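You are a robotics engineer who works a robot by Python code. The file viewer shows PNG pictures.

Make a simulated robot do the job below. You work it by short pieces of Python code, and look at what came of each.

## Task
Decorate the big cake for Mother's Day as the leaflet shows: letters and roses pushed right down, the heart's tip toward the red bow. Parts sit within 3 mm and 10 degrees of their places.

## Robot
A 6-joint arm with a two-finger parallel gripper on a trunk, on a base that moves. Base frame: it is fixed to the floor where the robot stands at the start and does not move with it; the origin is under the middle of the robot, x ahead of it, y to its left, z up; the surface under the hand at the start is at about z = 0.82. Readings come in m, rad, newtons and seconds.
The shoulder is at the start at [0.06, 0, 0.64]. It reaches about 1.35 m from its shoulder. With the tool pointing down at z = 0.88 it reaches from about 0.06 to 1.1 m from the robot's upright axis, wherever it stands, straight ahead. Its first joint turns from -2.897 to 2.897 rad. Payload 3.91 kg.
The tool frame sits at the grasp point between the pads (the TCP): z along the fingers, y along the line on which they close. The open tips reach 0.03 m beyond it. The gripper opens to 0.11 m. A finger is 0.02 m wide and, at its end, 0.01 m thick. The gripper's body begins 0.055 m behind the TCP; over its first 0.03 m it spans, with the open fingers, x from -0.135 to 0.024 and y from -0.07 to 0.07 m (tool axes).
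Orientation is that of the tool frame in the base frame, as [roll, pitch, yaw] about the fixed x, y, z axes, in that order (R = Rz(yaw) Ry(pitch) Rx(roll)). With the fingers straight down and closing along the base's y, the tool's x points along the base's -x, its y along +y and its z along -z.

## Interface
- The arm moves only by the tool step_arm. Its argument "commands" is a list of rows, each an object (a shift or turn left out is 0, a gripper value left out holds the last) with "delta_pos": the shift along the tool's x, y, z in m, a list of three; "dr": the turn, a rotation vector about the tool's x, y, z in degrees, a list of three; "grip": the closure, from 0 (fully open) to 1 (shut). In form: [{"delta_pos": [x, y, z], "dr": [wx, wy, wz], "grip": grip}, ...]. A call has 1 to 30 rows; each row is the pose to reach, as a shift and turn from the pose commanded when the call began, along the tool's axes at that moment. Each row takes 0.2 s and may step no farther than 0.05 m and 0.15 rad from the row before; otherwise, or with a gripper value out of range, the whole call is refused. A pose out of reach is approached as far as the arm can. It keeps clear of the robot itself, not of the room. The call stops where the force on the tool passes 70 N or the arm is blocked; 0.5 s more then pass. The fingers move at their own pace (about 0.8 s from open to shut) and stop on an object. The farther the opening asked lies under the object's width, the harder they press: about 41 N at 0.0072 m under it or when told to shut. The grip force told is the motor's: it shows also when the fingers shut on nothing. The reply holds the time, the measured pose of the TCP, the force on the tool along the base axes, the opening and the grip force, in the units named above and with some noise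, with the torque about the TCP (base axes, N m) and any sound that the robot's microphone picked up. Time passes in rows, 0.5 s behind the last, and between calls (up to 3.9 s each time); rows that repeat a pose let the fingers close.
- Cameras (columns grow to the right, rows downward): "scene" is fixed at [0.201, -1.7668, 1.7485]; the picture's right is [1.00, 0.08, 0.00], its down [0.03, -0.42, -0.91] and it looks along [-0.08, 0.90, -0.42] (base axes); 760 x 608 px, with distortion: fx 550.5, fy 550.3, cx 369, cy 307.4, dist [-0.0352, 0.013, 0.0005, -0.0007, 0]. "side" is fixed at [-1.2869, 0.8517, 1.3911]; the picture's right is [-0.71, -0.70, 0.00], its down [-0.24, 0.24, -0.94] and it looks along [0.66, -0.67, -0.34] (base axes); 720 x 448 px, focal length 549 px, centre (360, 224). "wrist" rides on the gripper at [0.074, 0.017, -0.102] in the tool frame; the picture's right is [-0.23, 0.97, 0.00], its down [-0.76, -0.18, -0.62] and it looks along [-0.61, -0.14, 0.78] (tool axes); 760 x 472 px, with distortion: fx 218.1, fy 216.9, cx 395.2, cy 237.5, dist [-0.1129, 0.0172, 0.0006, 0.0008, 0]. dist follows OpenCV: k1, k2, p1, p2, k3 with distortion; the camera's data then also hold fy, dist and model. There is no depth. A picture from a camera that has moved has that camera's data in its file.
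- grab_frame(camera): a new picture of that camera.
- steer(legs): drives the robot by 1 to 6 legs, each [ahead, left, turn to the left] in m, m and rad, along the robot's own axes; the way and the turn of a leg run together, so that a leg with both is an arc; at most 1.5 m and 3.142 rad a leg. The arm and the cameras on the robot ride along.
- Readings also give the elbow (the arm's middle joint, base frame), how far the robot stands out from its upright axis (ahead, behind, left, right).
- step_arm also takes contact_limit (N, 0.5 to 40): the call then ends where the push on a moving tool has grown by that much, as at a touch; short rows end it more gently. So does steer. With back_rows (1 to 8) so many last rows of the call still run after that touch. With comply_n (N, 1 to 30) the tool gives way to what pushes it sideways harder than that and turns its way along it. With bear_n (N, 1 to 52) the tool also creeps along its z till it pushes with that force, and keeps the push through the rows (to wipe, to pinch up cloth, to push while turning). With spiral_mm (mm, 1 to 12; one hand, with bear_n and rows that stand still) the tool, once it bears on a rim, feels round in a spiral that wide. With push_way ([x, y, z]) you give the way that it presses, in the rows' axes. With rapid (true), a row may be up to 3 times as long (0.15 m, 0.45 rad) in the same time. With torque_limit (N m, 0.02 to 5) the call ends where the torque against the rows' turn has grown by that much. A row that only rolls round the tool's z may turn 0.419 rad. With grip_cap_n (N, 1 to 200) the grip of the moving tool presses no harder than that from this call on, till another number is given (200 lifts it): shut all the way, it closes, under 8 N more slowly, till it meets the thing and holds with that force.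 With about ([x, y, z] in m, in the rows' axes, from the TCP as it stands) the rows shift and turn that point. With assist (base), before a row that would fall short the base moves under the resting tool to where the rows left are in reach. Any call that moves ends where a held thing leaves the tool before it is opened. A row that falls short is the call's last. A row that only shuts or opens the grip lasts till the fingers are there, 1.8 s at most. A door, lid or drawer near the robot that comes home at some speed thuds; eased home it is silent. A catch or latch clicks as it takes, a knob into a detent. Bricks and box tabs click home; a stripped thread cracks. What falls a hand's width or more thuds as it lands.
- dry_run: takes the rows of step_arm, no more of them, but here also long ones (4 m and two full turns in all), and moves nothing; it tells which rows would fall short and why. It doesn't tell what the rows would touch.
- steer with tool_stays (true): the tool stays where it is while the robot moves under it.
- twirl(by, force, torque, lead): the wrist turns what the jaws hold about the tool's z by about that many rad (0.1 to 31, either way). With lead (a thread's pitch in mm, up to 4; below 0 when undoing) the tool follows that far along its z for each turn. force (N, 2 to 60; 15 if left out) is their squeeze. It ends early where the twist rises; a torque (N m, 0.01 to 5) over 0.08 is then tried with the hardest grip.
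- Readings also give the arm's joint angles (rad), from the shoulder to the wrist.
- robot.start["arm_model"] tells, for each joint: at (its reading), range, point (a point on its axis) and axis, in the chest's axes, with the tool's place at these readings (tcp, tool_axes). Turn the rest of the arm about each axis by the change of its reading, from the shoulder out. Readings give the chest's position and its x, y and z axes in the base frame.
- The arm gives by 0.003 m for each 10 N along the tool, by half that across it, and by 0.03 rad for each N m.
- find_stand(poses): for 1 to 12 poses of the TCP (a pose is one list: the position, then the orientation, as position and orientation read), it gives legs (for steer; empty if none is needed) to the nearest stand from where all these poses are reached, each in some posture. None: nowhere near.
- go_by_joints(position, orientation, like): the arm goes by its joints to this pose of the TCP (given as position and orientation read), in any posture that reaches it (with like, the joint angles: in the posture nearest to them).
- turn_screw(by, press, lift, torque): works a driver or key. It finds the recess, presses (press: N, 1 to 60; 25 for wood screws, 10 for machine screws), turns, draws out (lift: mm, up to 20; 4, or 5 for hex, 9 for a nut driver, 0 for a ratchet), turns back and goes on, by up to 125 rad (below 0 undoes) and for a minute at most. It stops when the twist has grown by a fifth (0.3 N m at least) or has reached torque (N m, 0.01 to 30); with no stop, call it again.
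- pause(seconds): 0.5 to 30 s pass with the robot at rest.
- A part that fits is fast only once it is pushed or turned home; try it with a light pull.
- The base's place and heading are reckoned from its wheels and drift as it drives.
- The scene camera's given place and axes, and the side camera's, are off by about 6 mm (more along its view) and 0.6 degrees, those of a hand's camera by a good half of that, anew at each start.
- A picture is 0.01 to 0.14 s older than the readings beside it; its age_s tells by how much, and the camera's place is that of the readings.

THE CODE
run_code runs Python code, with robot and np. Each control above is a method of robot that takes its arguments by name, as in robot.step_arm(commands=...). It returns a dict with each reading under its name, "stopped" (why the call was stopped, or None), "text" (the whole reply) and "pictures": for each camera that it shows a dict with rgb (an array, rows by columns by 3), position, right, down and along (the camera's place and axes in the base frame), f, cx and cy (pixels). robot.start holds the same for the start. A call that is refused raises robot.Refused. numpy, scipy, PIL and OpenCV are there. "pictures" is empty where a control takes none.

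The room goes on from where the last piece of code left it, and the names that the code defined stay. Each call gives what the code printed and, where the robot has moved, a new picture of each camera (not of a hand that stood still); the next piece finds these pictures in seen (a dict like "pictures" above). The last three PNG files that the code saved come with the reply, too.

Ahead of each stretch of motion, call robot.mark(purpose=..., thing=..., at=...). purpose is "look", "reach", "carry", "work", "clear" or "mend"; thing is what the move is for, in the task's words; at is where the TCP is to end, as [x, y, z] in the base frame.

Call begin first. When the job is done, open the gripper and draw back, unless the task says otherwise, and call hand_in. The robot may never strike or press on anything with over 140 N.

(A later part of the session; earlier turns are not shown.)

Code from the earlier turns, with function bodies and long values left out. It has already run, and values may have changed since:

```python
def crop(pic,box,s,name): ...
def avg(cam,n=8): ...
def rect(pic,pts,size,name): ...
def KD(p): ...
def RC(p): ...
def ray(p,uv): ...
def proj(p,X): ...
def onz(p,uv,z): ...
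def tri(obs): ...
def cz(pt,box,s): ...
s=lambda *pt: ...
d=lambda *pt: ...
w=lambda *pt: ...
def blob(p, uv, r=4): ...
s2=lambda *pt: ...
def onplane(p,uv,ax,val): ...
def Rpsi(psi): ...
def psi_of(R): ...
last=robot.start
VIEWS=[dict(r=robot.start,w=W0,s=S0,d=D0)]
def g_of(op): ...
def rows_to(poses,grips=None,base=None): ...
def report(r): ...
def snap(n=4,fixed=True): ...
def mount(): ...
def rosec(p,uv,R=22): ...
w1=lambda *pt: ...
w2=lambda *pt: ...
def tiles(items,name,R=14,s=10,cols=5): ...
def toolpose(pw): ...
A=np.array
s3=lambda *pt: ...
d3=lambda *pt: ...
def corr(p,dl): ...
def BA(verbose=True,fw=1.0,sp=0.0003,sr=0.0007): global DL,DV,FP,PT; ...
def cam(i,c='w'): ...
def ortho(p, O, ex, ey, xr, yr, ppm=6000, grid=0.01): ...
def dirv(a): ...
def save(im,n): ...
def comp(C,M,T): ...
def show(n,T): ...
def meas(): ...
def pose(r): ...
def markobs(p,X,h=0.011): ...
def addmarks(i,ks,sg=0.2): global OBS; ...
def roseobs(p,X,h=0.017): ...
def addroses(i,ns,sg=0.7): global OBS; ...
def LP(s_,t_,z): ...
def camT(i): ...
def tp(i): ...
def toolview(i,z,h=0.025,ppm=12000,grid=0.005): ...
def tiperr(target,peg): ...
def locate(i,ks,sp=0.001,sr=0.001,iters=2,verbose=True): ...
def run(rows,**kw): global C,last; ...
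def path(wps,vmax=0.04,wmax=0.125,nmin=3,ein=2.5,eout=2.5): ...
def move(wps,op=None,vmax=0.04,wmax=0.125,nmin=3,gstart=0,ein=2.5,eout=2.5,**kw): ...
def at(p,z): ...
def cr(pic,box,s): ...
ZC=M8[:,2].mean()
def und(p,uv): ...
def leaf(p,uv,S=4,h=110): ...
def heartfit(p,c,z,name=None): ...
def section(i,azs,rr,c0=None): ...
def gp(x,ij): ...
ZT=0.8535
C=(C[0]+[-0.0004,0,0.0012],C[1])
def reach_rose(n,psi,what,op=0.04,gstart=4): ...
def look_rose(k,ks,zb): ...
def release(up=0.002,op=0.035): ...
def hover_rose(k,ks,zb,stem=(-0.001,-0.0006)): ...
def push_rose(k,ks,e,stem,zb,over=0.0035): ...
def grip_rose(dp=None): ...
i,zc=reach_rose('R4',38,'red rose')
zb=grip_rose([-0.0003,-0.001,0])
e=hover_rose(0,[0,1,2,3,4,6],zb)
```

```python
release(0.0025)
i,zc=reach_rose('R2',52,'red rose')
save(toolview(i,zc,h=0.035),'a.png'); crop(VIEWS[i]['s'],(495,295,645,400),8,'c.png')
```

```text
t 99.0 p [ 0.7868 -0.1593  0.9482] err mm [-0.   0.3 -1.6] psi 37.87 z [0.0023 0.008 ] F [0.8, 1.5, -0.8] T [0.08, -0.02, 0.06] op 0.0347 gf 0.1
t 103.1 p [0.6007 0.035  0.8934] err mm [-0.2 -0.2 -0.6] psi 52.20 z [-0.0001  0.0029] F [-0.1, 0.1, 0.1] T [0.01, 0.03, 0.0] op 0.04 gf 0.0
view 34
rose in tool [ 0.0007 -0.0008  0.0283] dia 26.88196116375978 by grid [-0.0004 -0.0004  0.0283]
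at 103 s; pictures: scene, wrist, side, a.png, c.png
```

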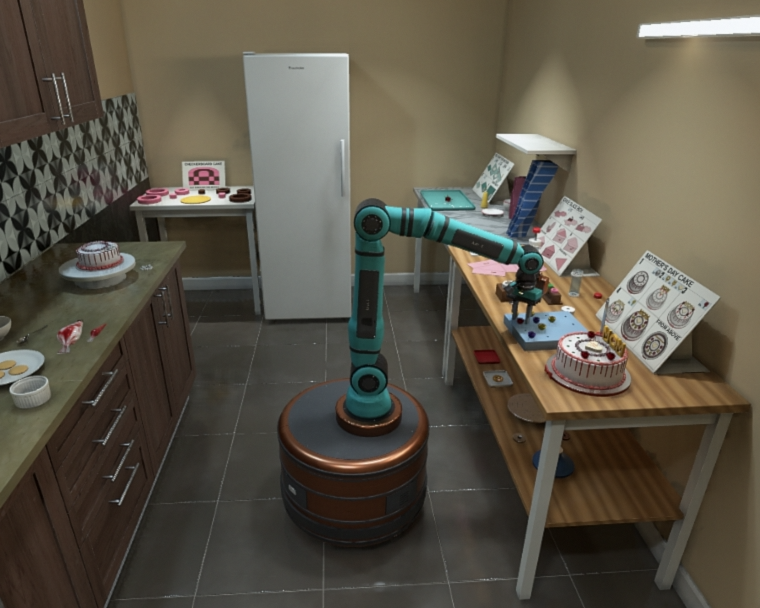

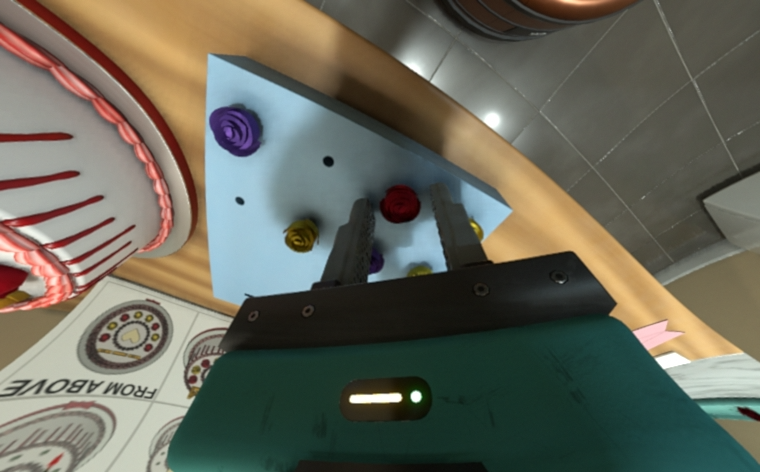

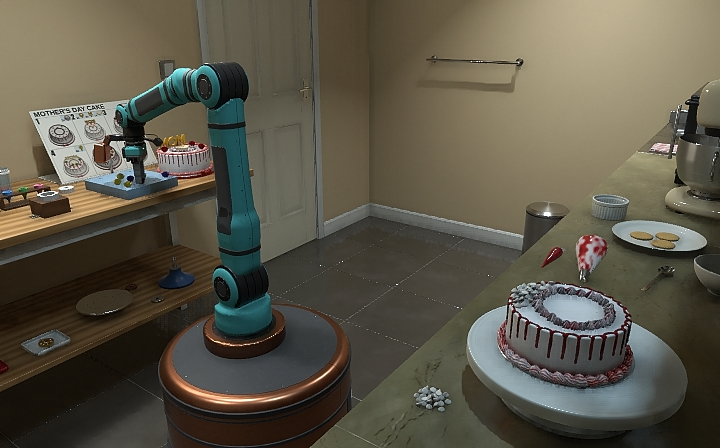

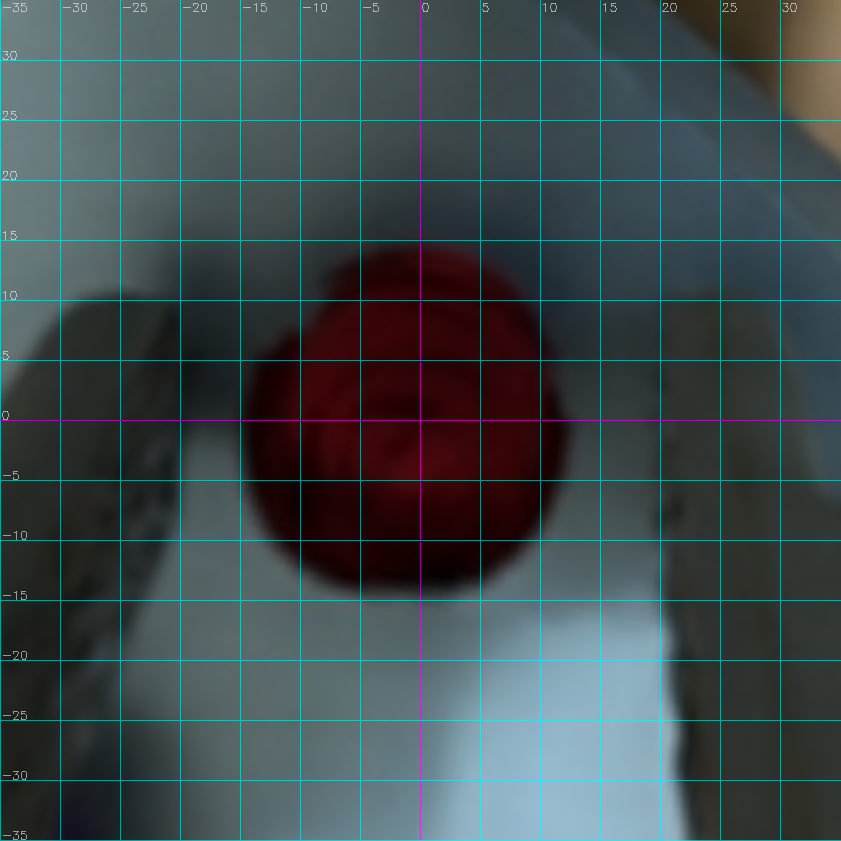

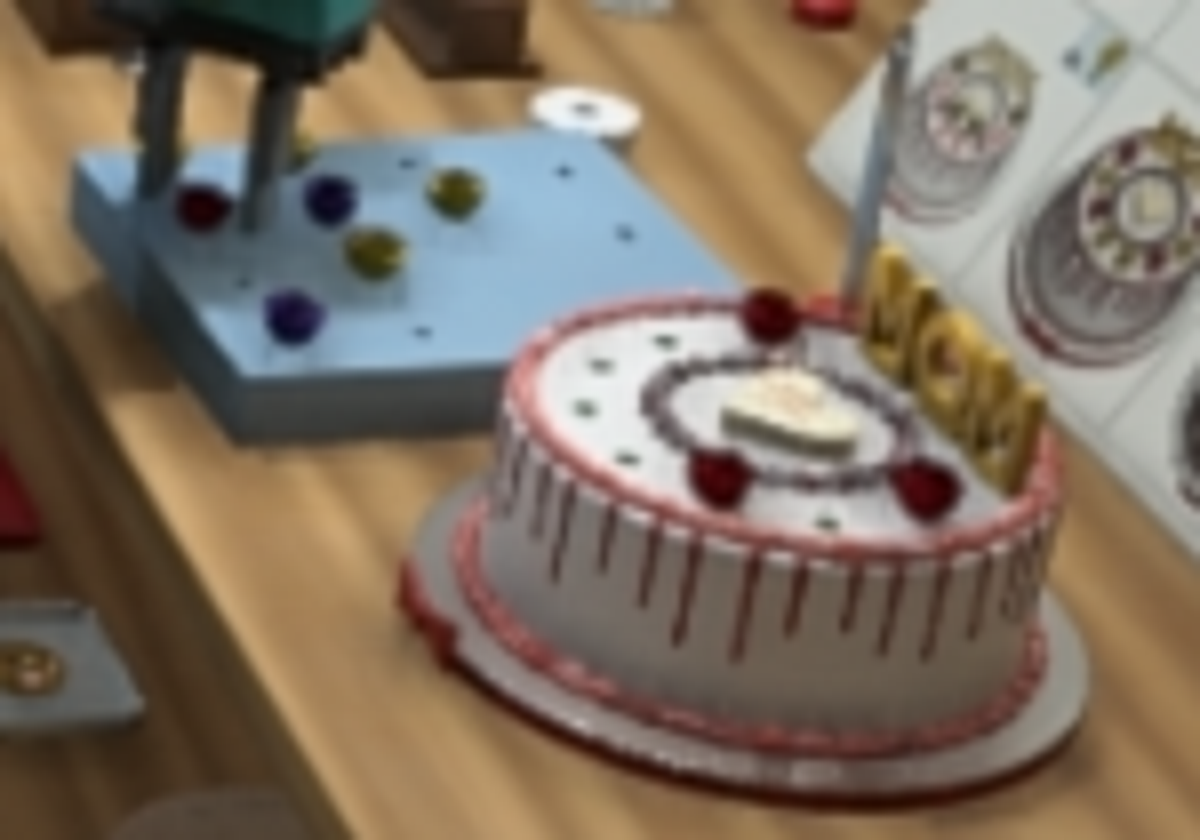

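```python
zb=grip_rose()
e=hover_rose(2,[1,2,3,4,6],zb,stem=(0.001,-0.0006))
```

```text
t 104.4 p [0.6012 0.0351 0.8934] err mm [ 0.3 -0.1 -0.6] psi 52.07 z [-0.0052  0.0013] F [0.3, 0.9, 0.0] T [0.05, 0.03, 0.0] op 0.0275 gf 8.7
   > mean force: [-0.09, 0.06, 0.21]
zb 0.03993489358423119
t 108.5 p [ 0.717  -0.1879  0.9889] err mm [ 0.3 -2.4 -1.3] psi 52.17 z [-0.0047  0.0033] F [0.0, 0.2, 0.1] T [0.02, 0.03, 0.04] op 0.0275 gf 8.5
view 35
located on [3, 4, 6] max px 0.06 [ 0.0005 -0.0004  0.0001  0.      0.0002 -0.0002]
[ 0.7167 -0.1876  0.9885] hole in tool [-0.0006  0.0003  0.0791]
at 109 s; pictures: scene, wrist, side, a.png
```

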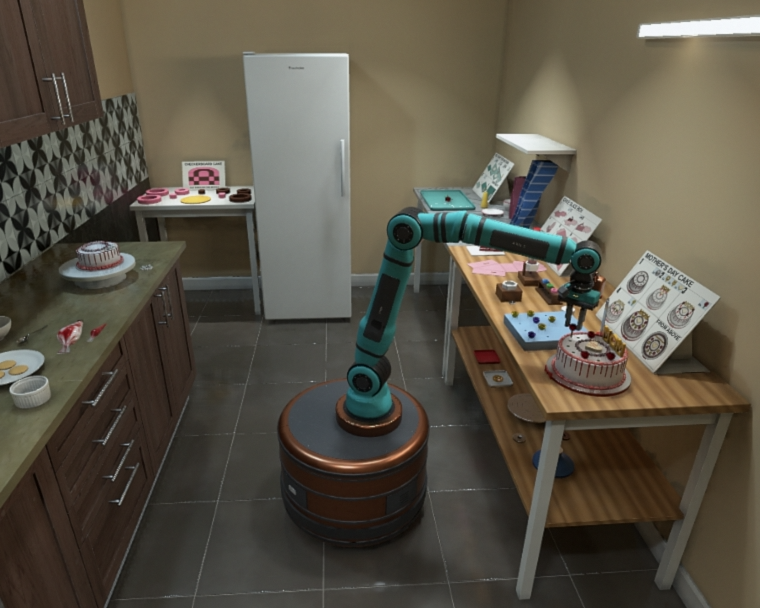

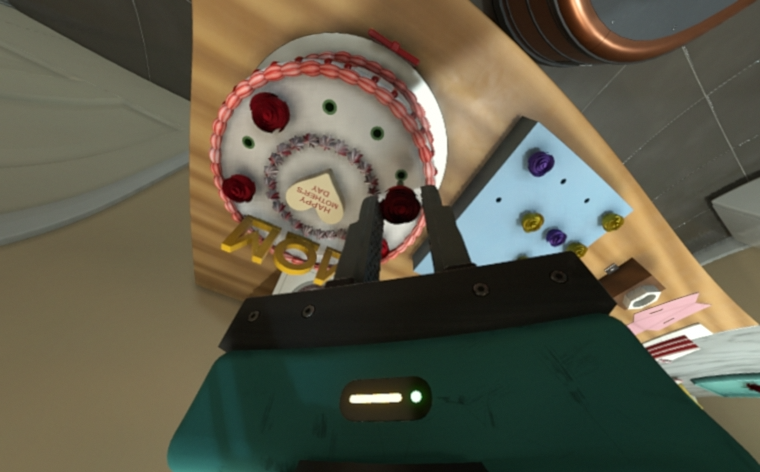

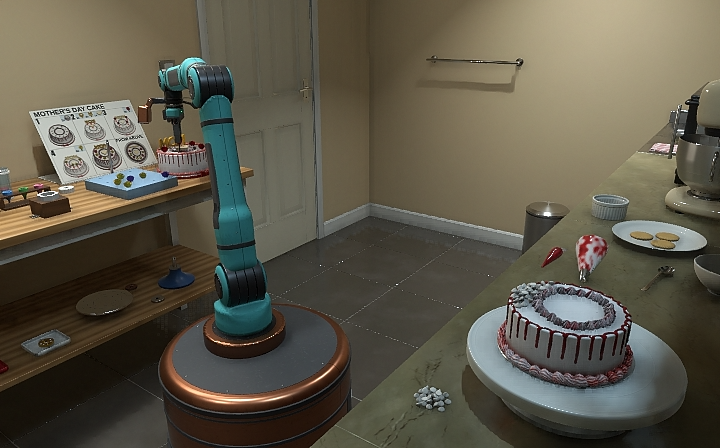

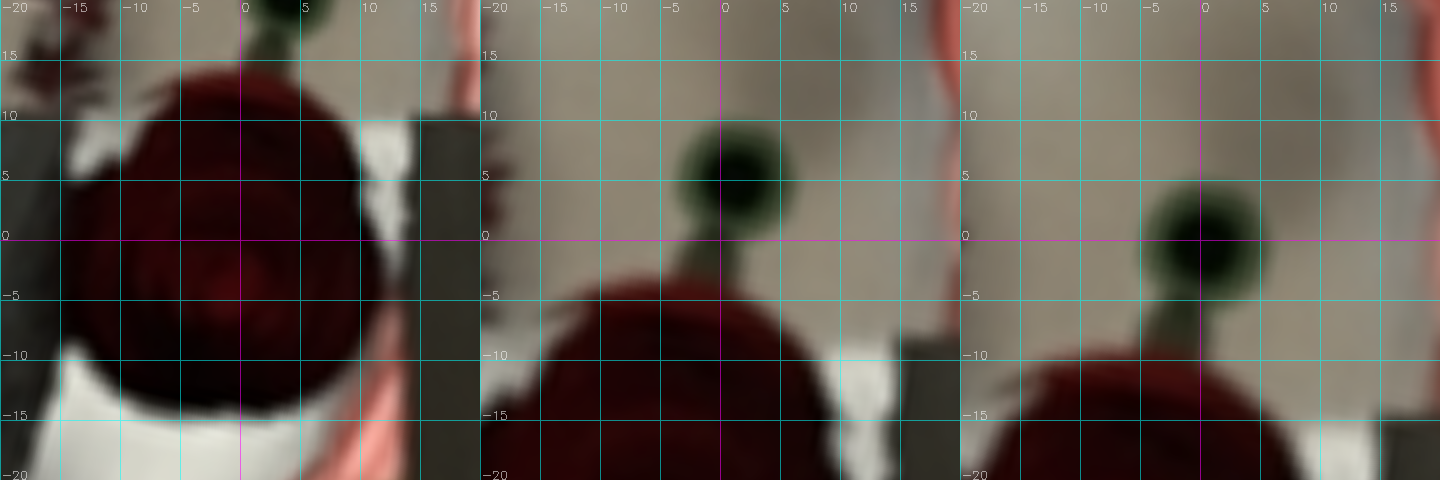

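```python
e2=push_rose(2,[3,4,6],A([-0.0004,0.0004,e[2]]),(0.0009,-0.0006),zb,over=0.004)
```

```text
t 111.3 p [ 0.7166 -0.1858  0.9462] err mm [-0.1 -1.7 -0.9] psi 52.09 z [-0.0039  0.0013] F [0.0, -1.5, 2.2] T [-0.02, 0.0, 0.02] op 0.0275 gf 8.8
view 36
located on [3, 4, 6] max px 0.19 [ 0.0007  0.0027 -0.0018 -0.      0.0003 -0.0013]
[ 0.717  -0.1851  0.9493] hole in tool [ 0.0015 -0.0007  0.04  ]
at 111 s; pictures: scene, wrist, side, a.png, b.png
```

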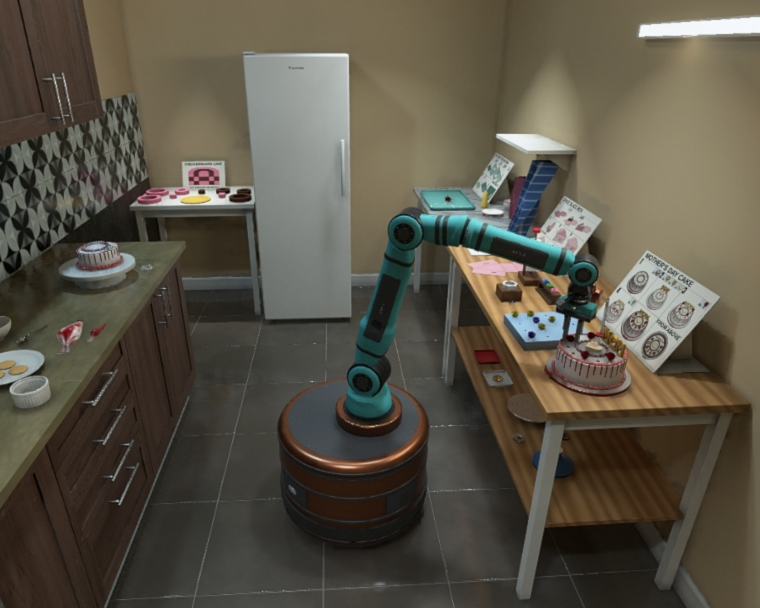

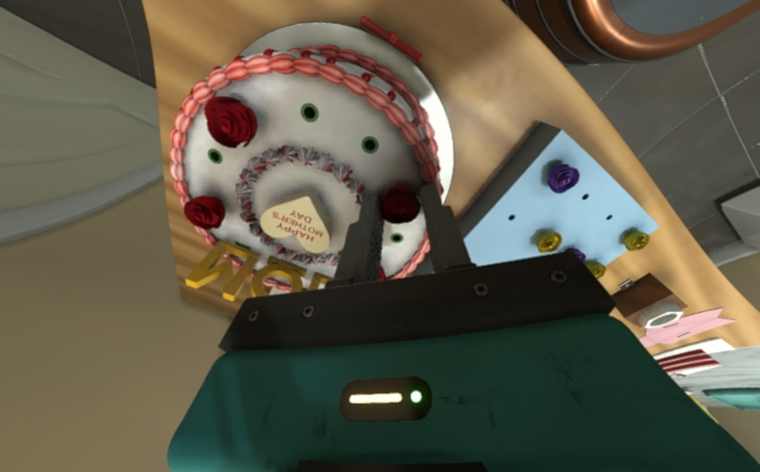

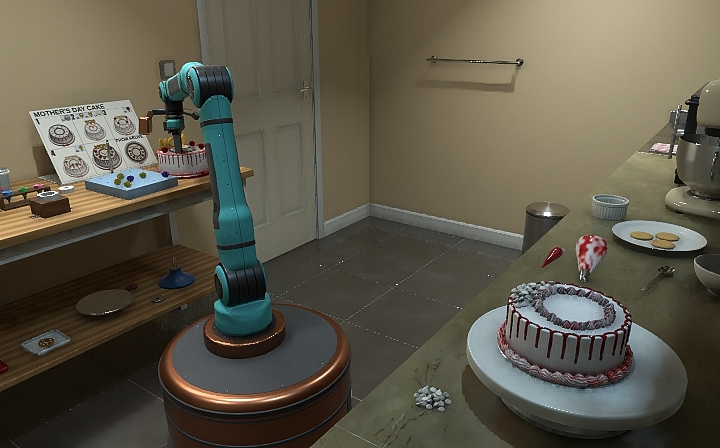

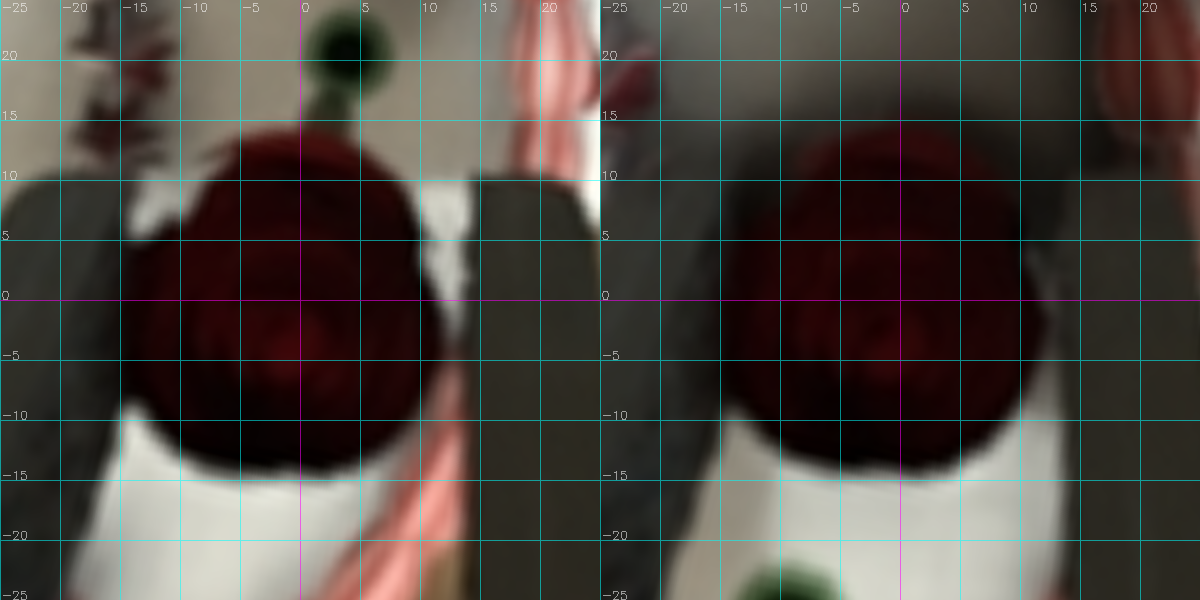

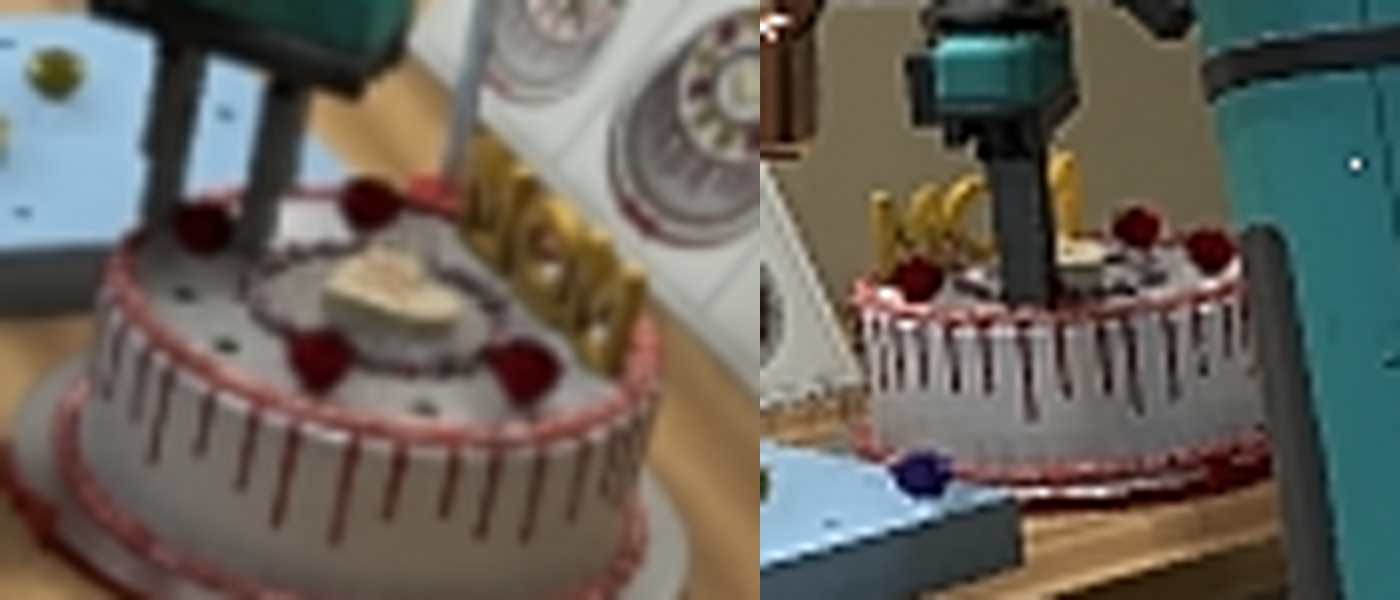

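```python
release(0.0032)
WHAT='yellow rose'; ZG=ZT+0.041
i,zc=reach_rose('Y4',105,WHAT)
save(toolview(i,zc,h=0.035),'a.png'); crop(VIEWS[i]['s'],(495,295,645,400),8,'c.png')
```

```text
t 111.9 p [ 0.7168 -0.1835  0.95  ] err mm [ 0.1  0.5 -0.3] psi 52.16 z [0.0014 0.0034] F [-0.2, -0.2, -0.6] T [0.04, 0.03, 0.01] op 0.0351 gf 0.1
t 116.1 p [0.7175 0.0574 0.8937] err mm [-0.4 -1.  -0.8] psi 104.83 z [-0.0018  0.0034] F [-0.1, 0.5, 0.0] T [-0.03, 0.0, -0.03] op 0.0403 gf 0.1
view 37
rose in tool [-0.0019  0.0003  0.0287] dia 26.735681783233442 by grid [-0.001  -0.0005  0.0287]
at 116 s; pictures: scene, wrist, side, a.png, c.png
```

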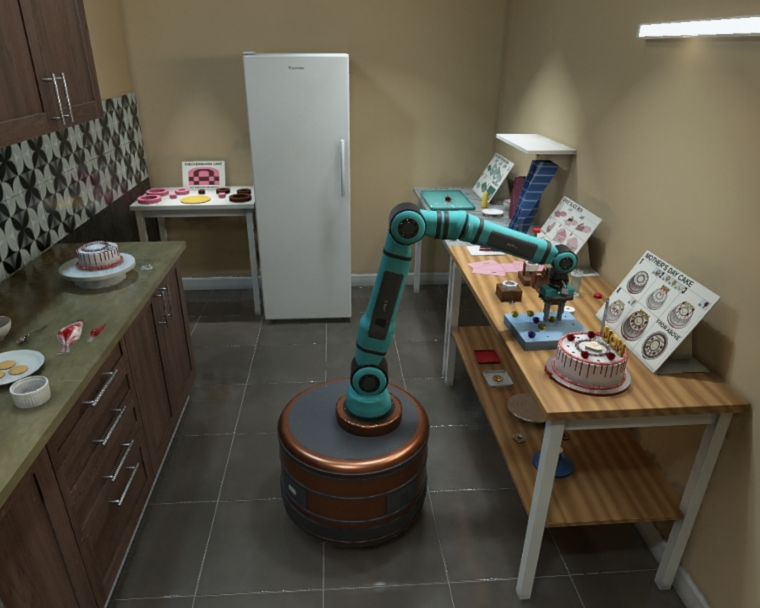

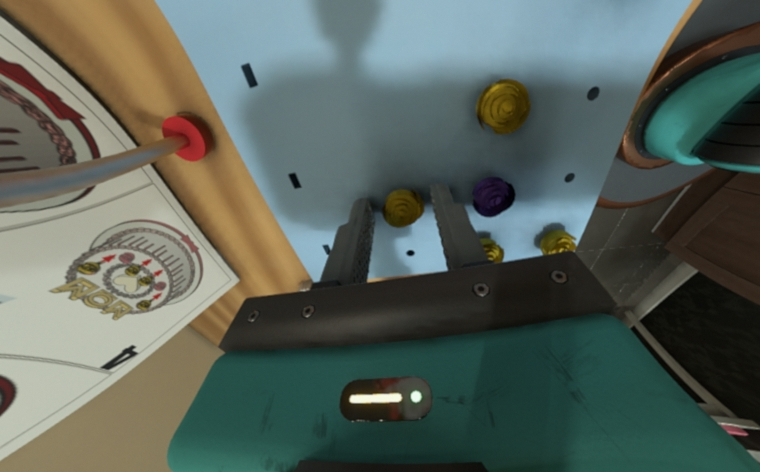

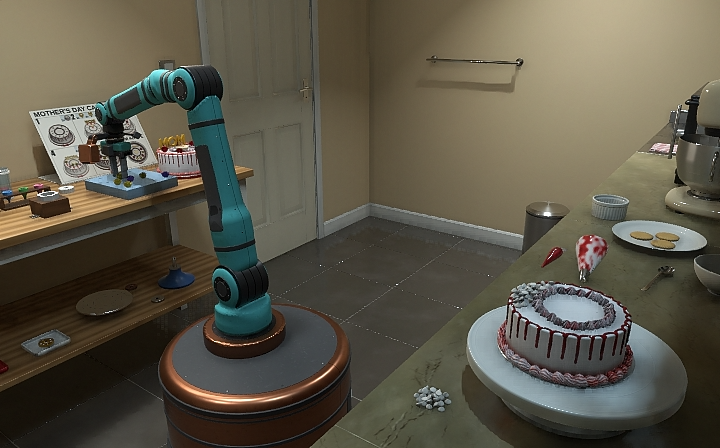

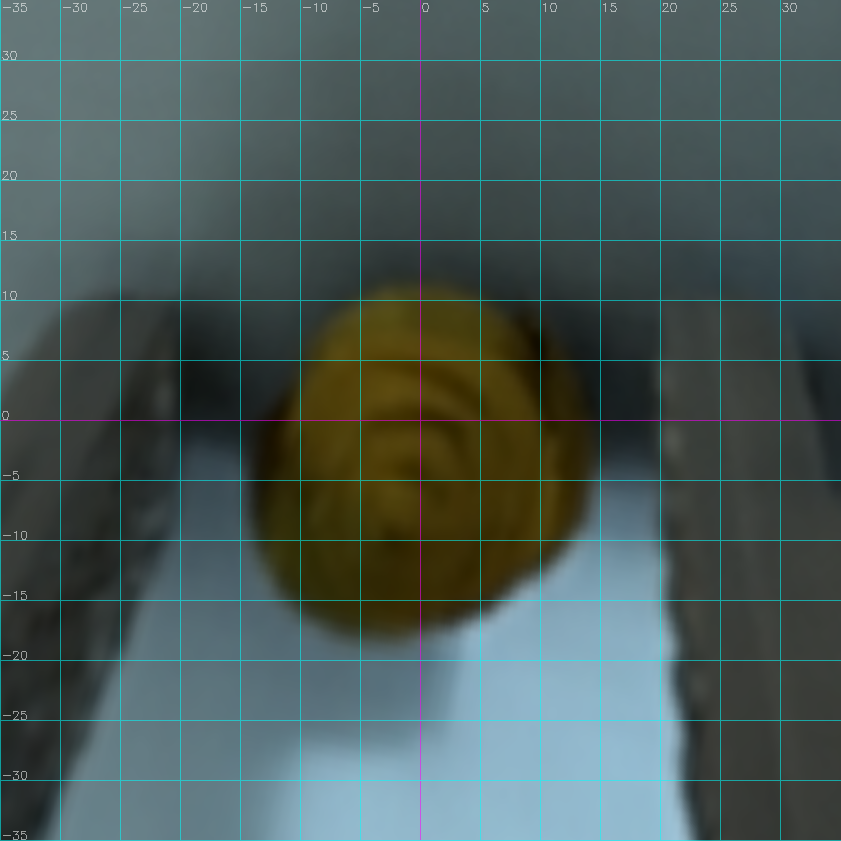

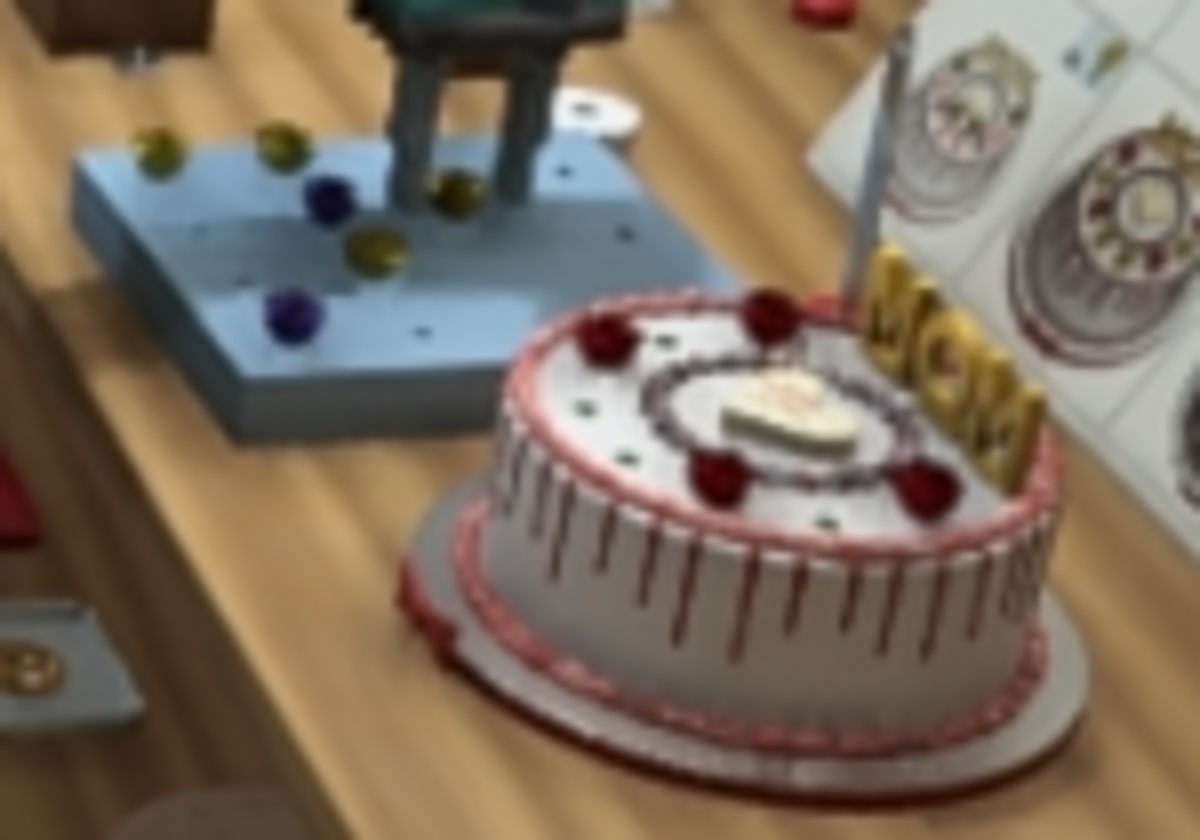

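```python
def hover_rose(k,ks,zb,stem=(-0.001,-0.0006)):
    T=PT['m%d'%k]; R=C[1]; Tc=T-R@A([stem[0],stem[1],0])+[0,0.0007,0]; p0=C[0]
    robot.mark(purpose='carry',thing=WHAT,at=at(T,ZC+zb).tolist())
    zt=ZC+zb+0.026; d_=(Tc-p0)[:2]; L=np.linalg.norm(d_)
    wps=[(at(p0,p0[2]+0.045),R),(at(p0[:2]+d_*0.45,zt+0.036),R),(at(Tc[:2]-d_/L*0.008,zt+0.036),R),(at(Tc,zt+0.018),R)]
    move(wps,ein=5,eout=6)
    return look_rose(k,ks,zb)
def look_rose(k,ks,zb):
    T=PT['m%d'%k]
    v=snap(); i=len(VIEWS)-1
    try: p,R=locate(-1,ks)
    except Exception: p,R=tp(i); print('by readings')
    e=R.T@(T-p); print(p,'hole in tool',e)
    save(np.hstack([toolview(i,zb-0.0117,0.02),toolview(i,zb+0.026,0.02),toolview(i,e[2],0.02)]),'a.png')
    return e
zb=grip_rose()
e=hover_rose(4,[1,3,4,6],zb,stem=(-0.002,-0.0006))
```

```text
t 117.5 p [0.7189 0.0568 0.893 ] err mm [ 0.9 -1.7 -1.5] psi 104.70 z [-0.0049  0.0012] F [0.0, -0.3, 0.5] T [0.03, 0.05, -0.01] op 0.0273 gf 8.3
   > mean force: [-0.25, -0.01, 0.23]
zb 0.03986466372256847
t 121.9 p [ 0.7081 -0.2647  0.9933] err mm [-0.  -1.8  0.1] psi 104.80 z [-0.0048  0.0025] F [-0.1, 0.0, 0.3] T [-0.04, 0.01, 0.02] op 0.0273 gf 8.1
view 38
located on [6] max px 0.01 [-0.0007 -0.0003 -0.0004  0.0001 -0.0001 -0.    ]
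[ 0.7089 -0.2652  0.9938] hole in tool [-0.0034 -0.0005  0.0844]
at 122 s; pictures: scene, wrist, side, a.png
```

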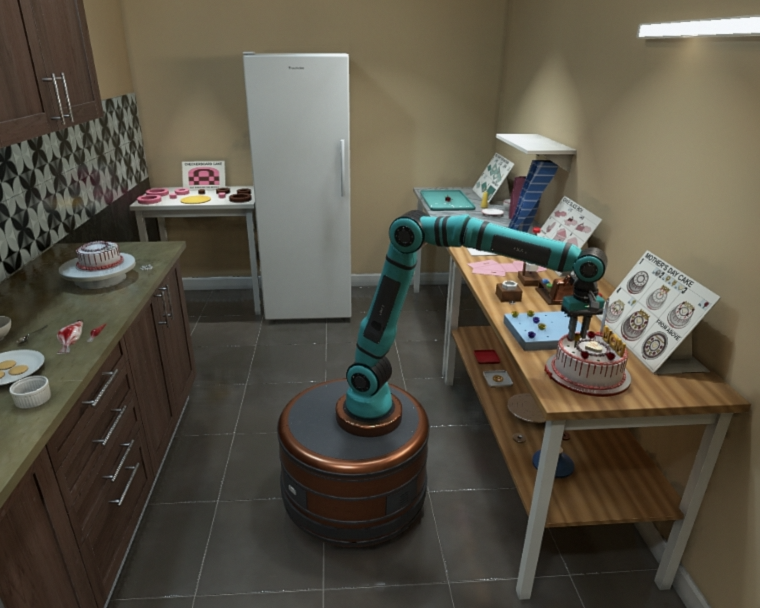

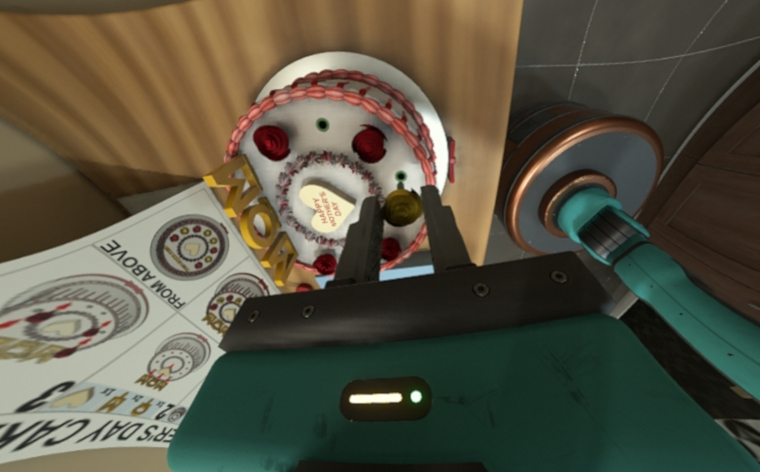

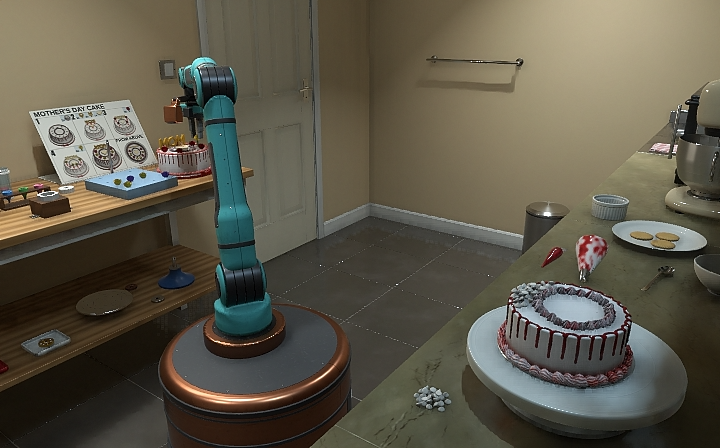

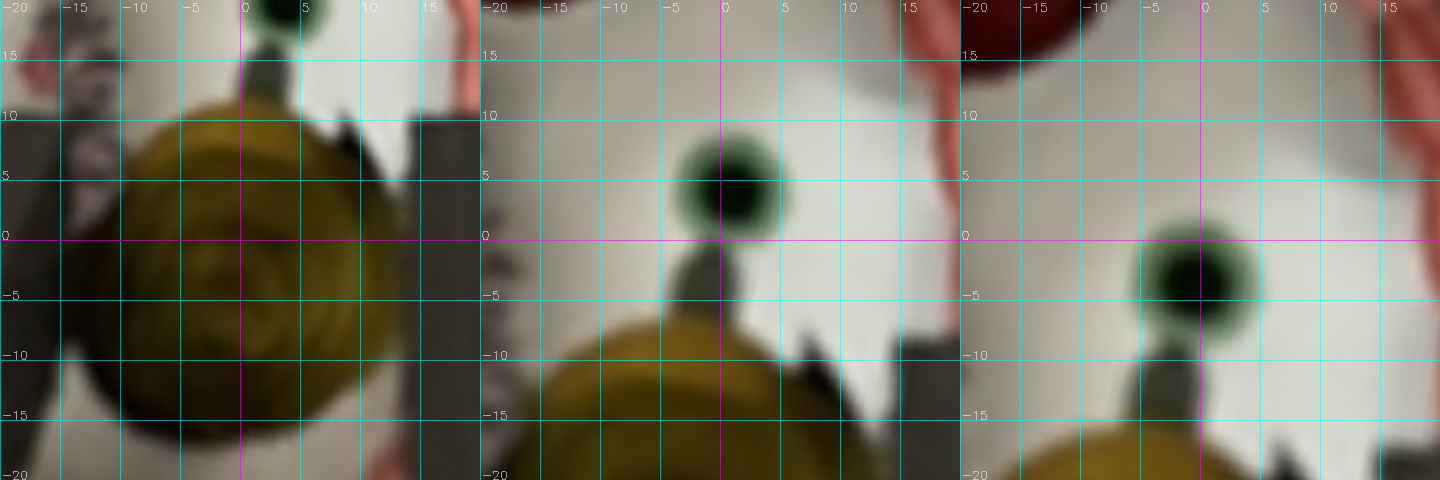

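```python
e2=push_rose(4,[1,3,6],A([-0.0035,-0.0004,e[2]]),(-0.0015,-0.0007),zb,over=0.004)
```

```text
t 125.4 p [ 0.7063 -0.2613  0.9455] err mm [-1.1  0.   0.9] psi 104.78 z [-0.0037  0.0017] F [-0.5, 0.0, 3.3] T [-0.01, -0.05, 0.04] op 0.0273 gf 7.6
   > stopped in row 12: the force on the tool changed by as much as was asked; the commanded pose now lies on the row's line, as far along as the tool got
view 39
located on [3, 6] max px 0.27 [-0.0017  0.001  -0.003   0.0003  0.0003 -0.0024]
[ 0.7081 -0.2624  0.949 ] hole in tool [-0.0007 -0.0004  0.0396]
at 125 s; pictures: scene, wrist, side, a.png, b.png
```

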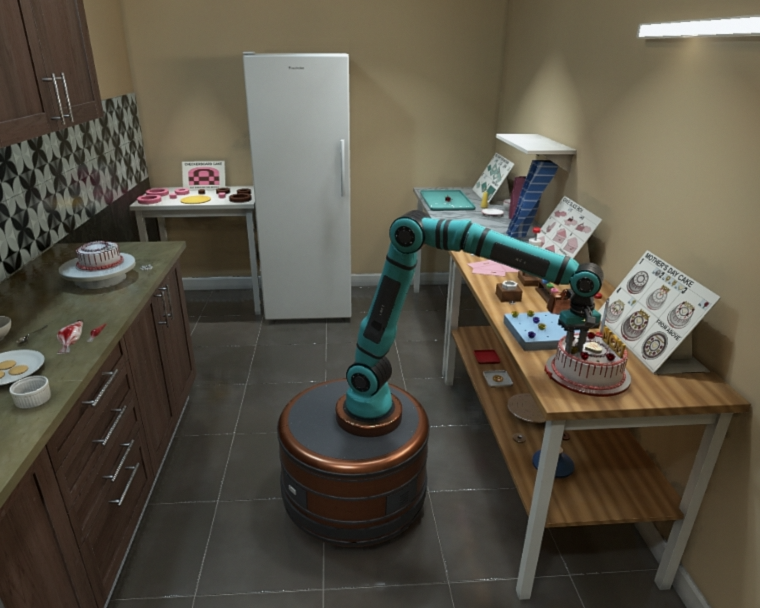

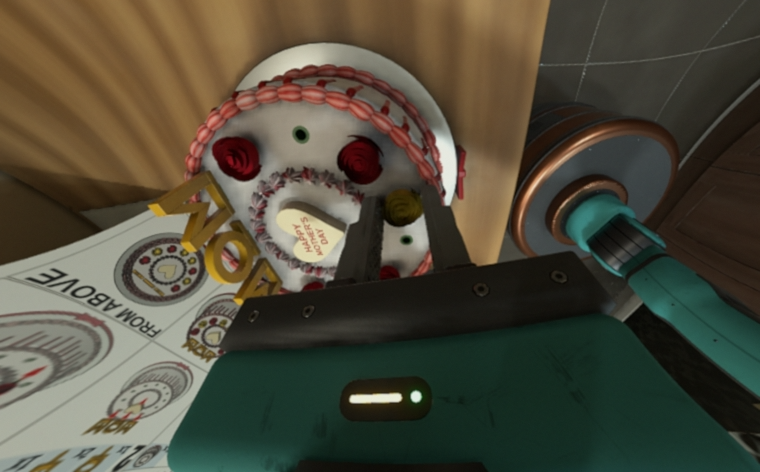

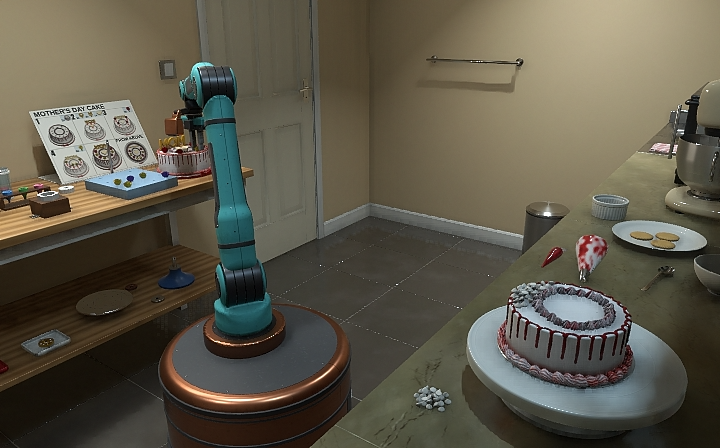

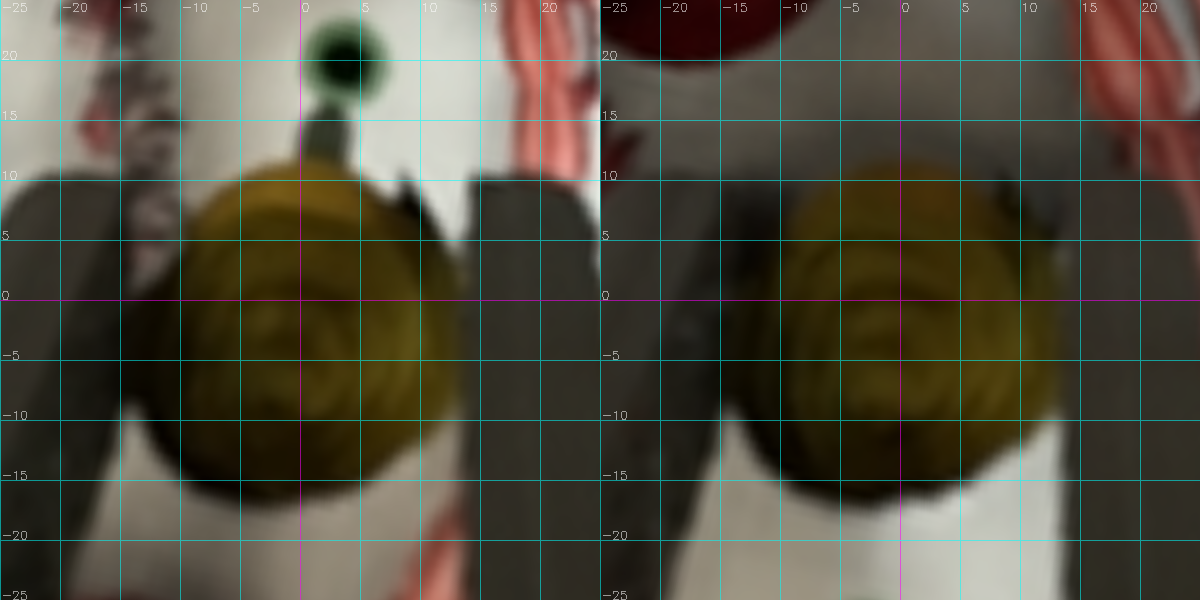

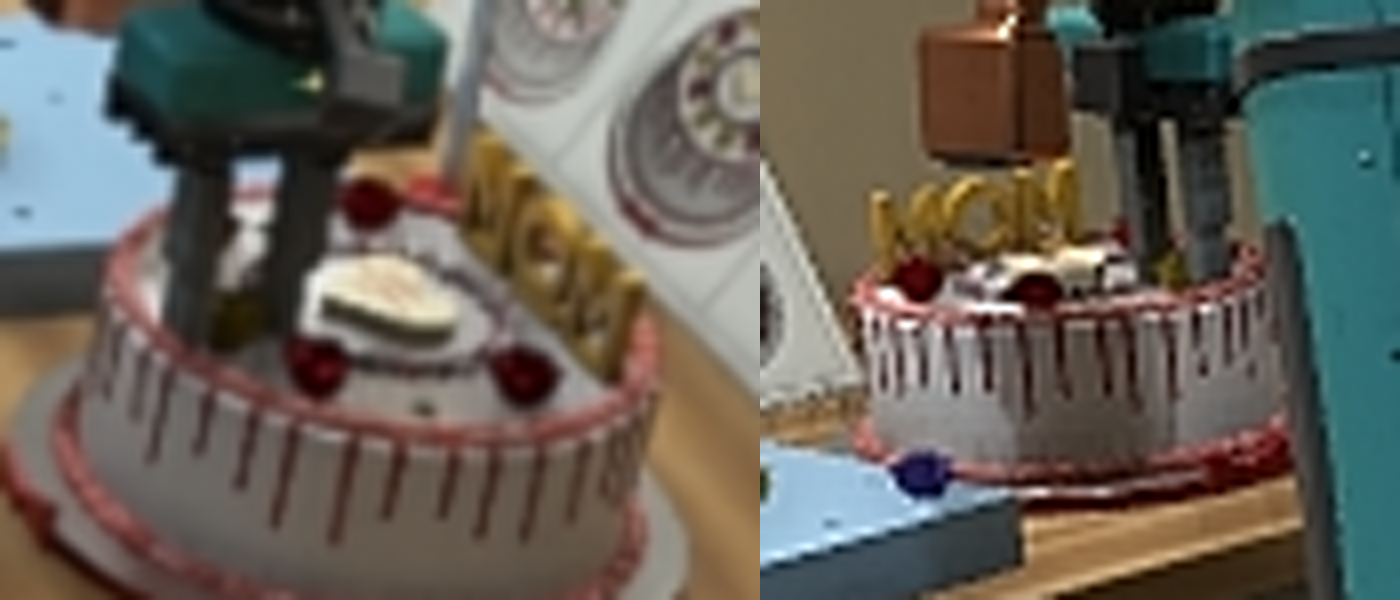

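```python
release(0.0036)
m=meas(); C=(A([C[0][0],C[0][1],0.3*C[0][2]+0.7*(2*m[0][2]+last['position'][2])/3+0.0003]),C[1])
i,zc=reach_rose('Y2',80,WHAT)
save(toolview(i,zc,h=0.035),'a.png'); crop(VIEWS[i]['s'],(495,295,645,400),8,'c.png')
```

```text
t 126.0 p [ 0.7071 -0.2618  0.9493] err mm [-0.3 -0.5  0.2] psi 104.88 z [-0.005   0.0041] F [-0.2, -0.8, 0.0] T [0.01, -0.02, 0.01] op 0.0352 gf 0.0
t 130.2 p [ 0.6691 -0.0068  0.8946] err mm [-0.7 -1.2  0.1] psi 80.15 z [-0.0005  0.0002] F [-0.3, -0.2, -0.2] T [-0.03, 0.01, -0.01] op 0.0404 gf 0.1
view 40
rose in tool [-0.0006  0.0001  0.0294] dia 26.96330432353902 by grid [-0.0013 -0.0007  0.0294]
at 130 s; pictures: scene, wrist, side, a.png, c.png
```

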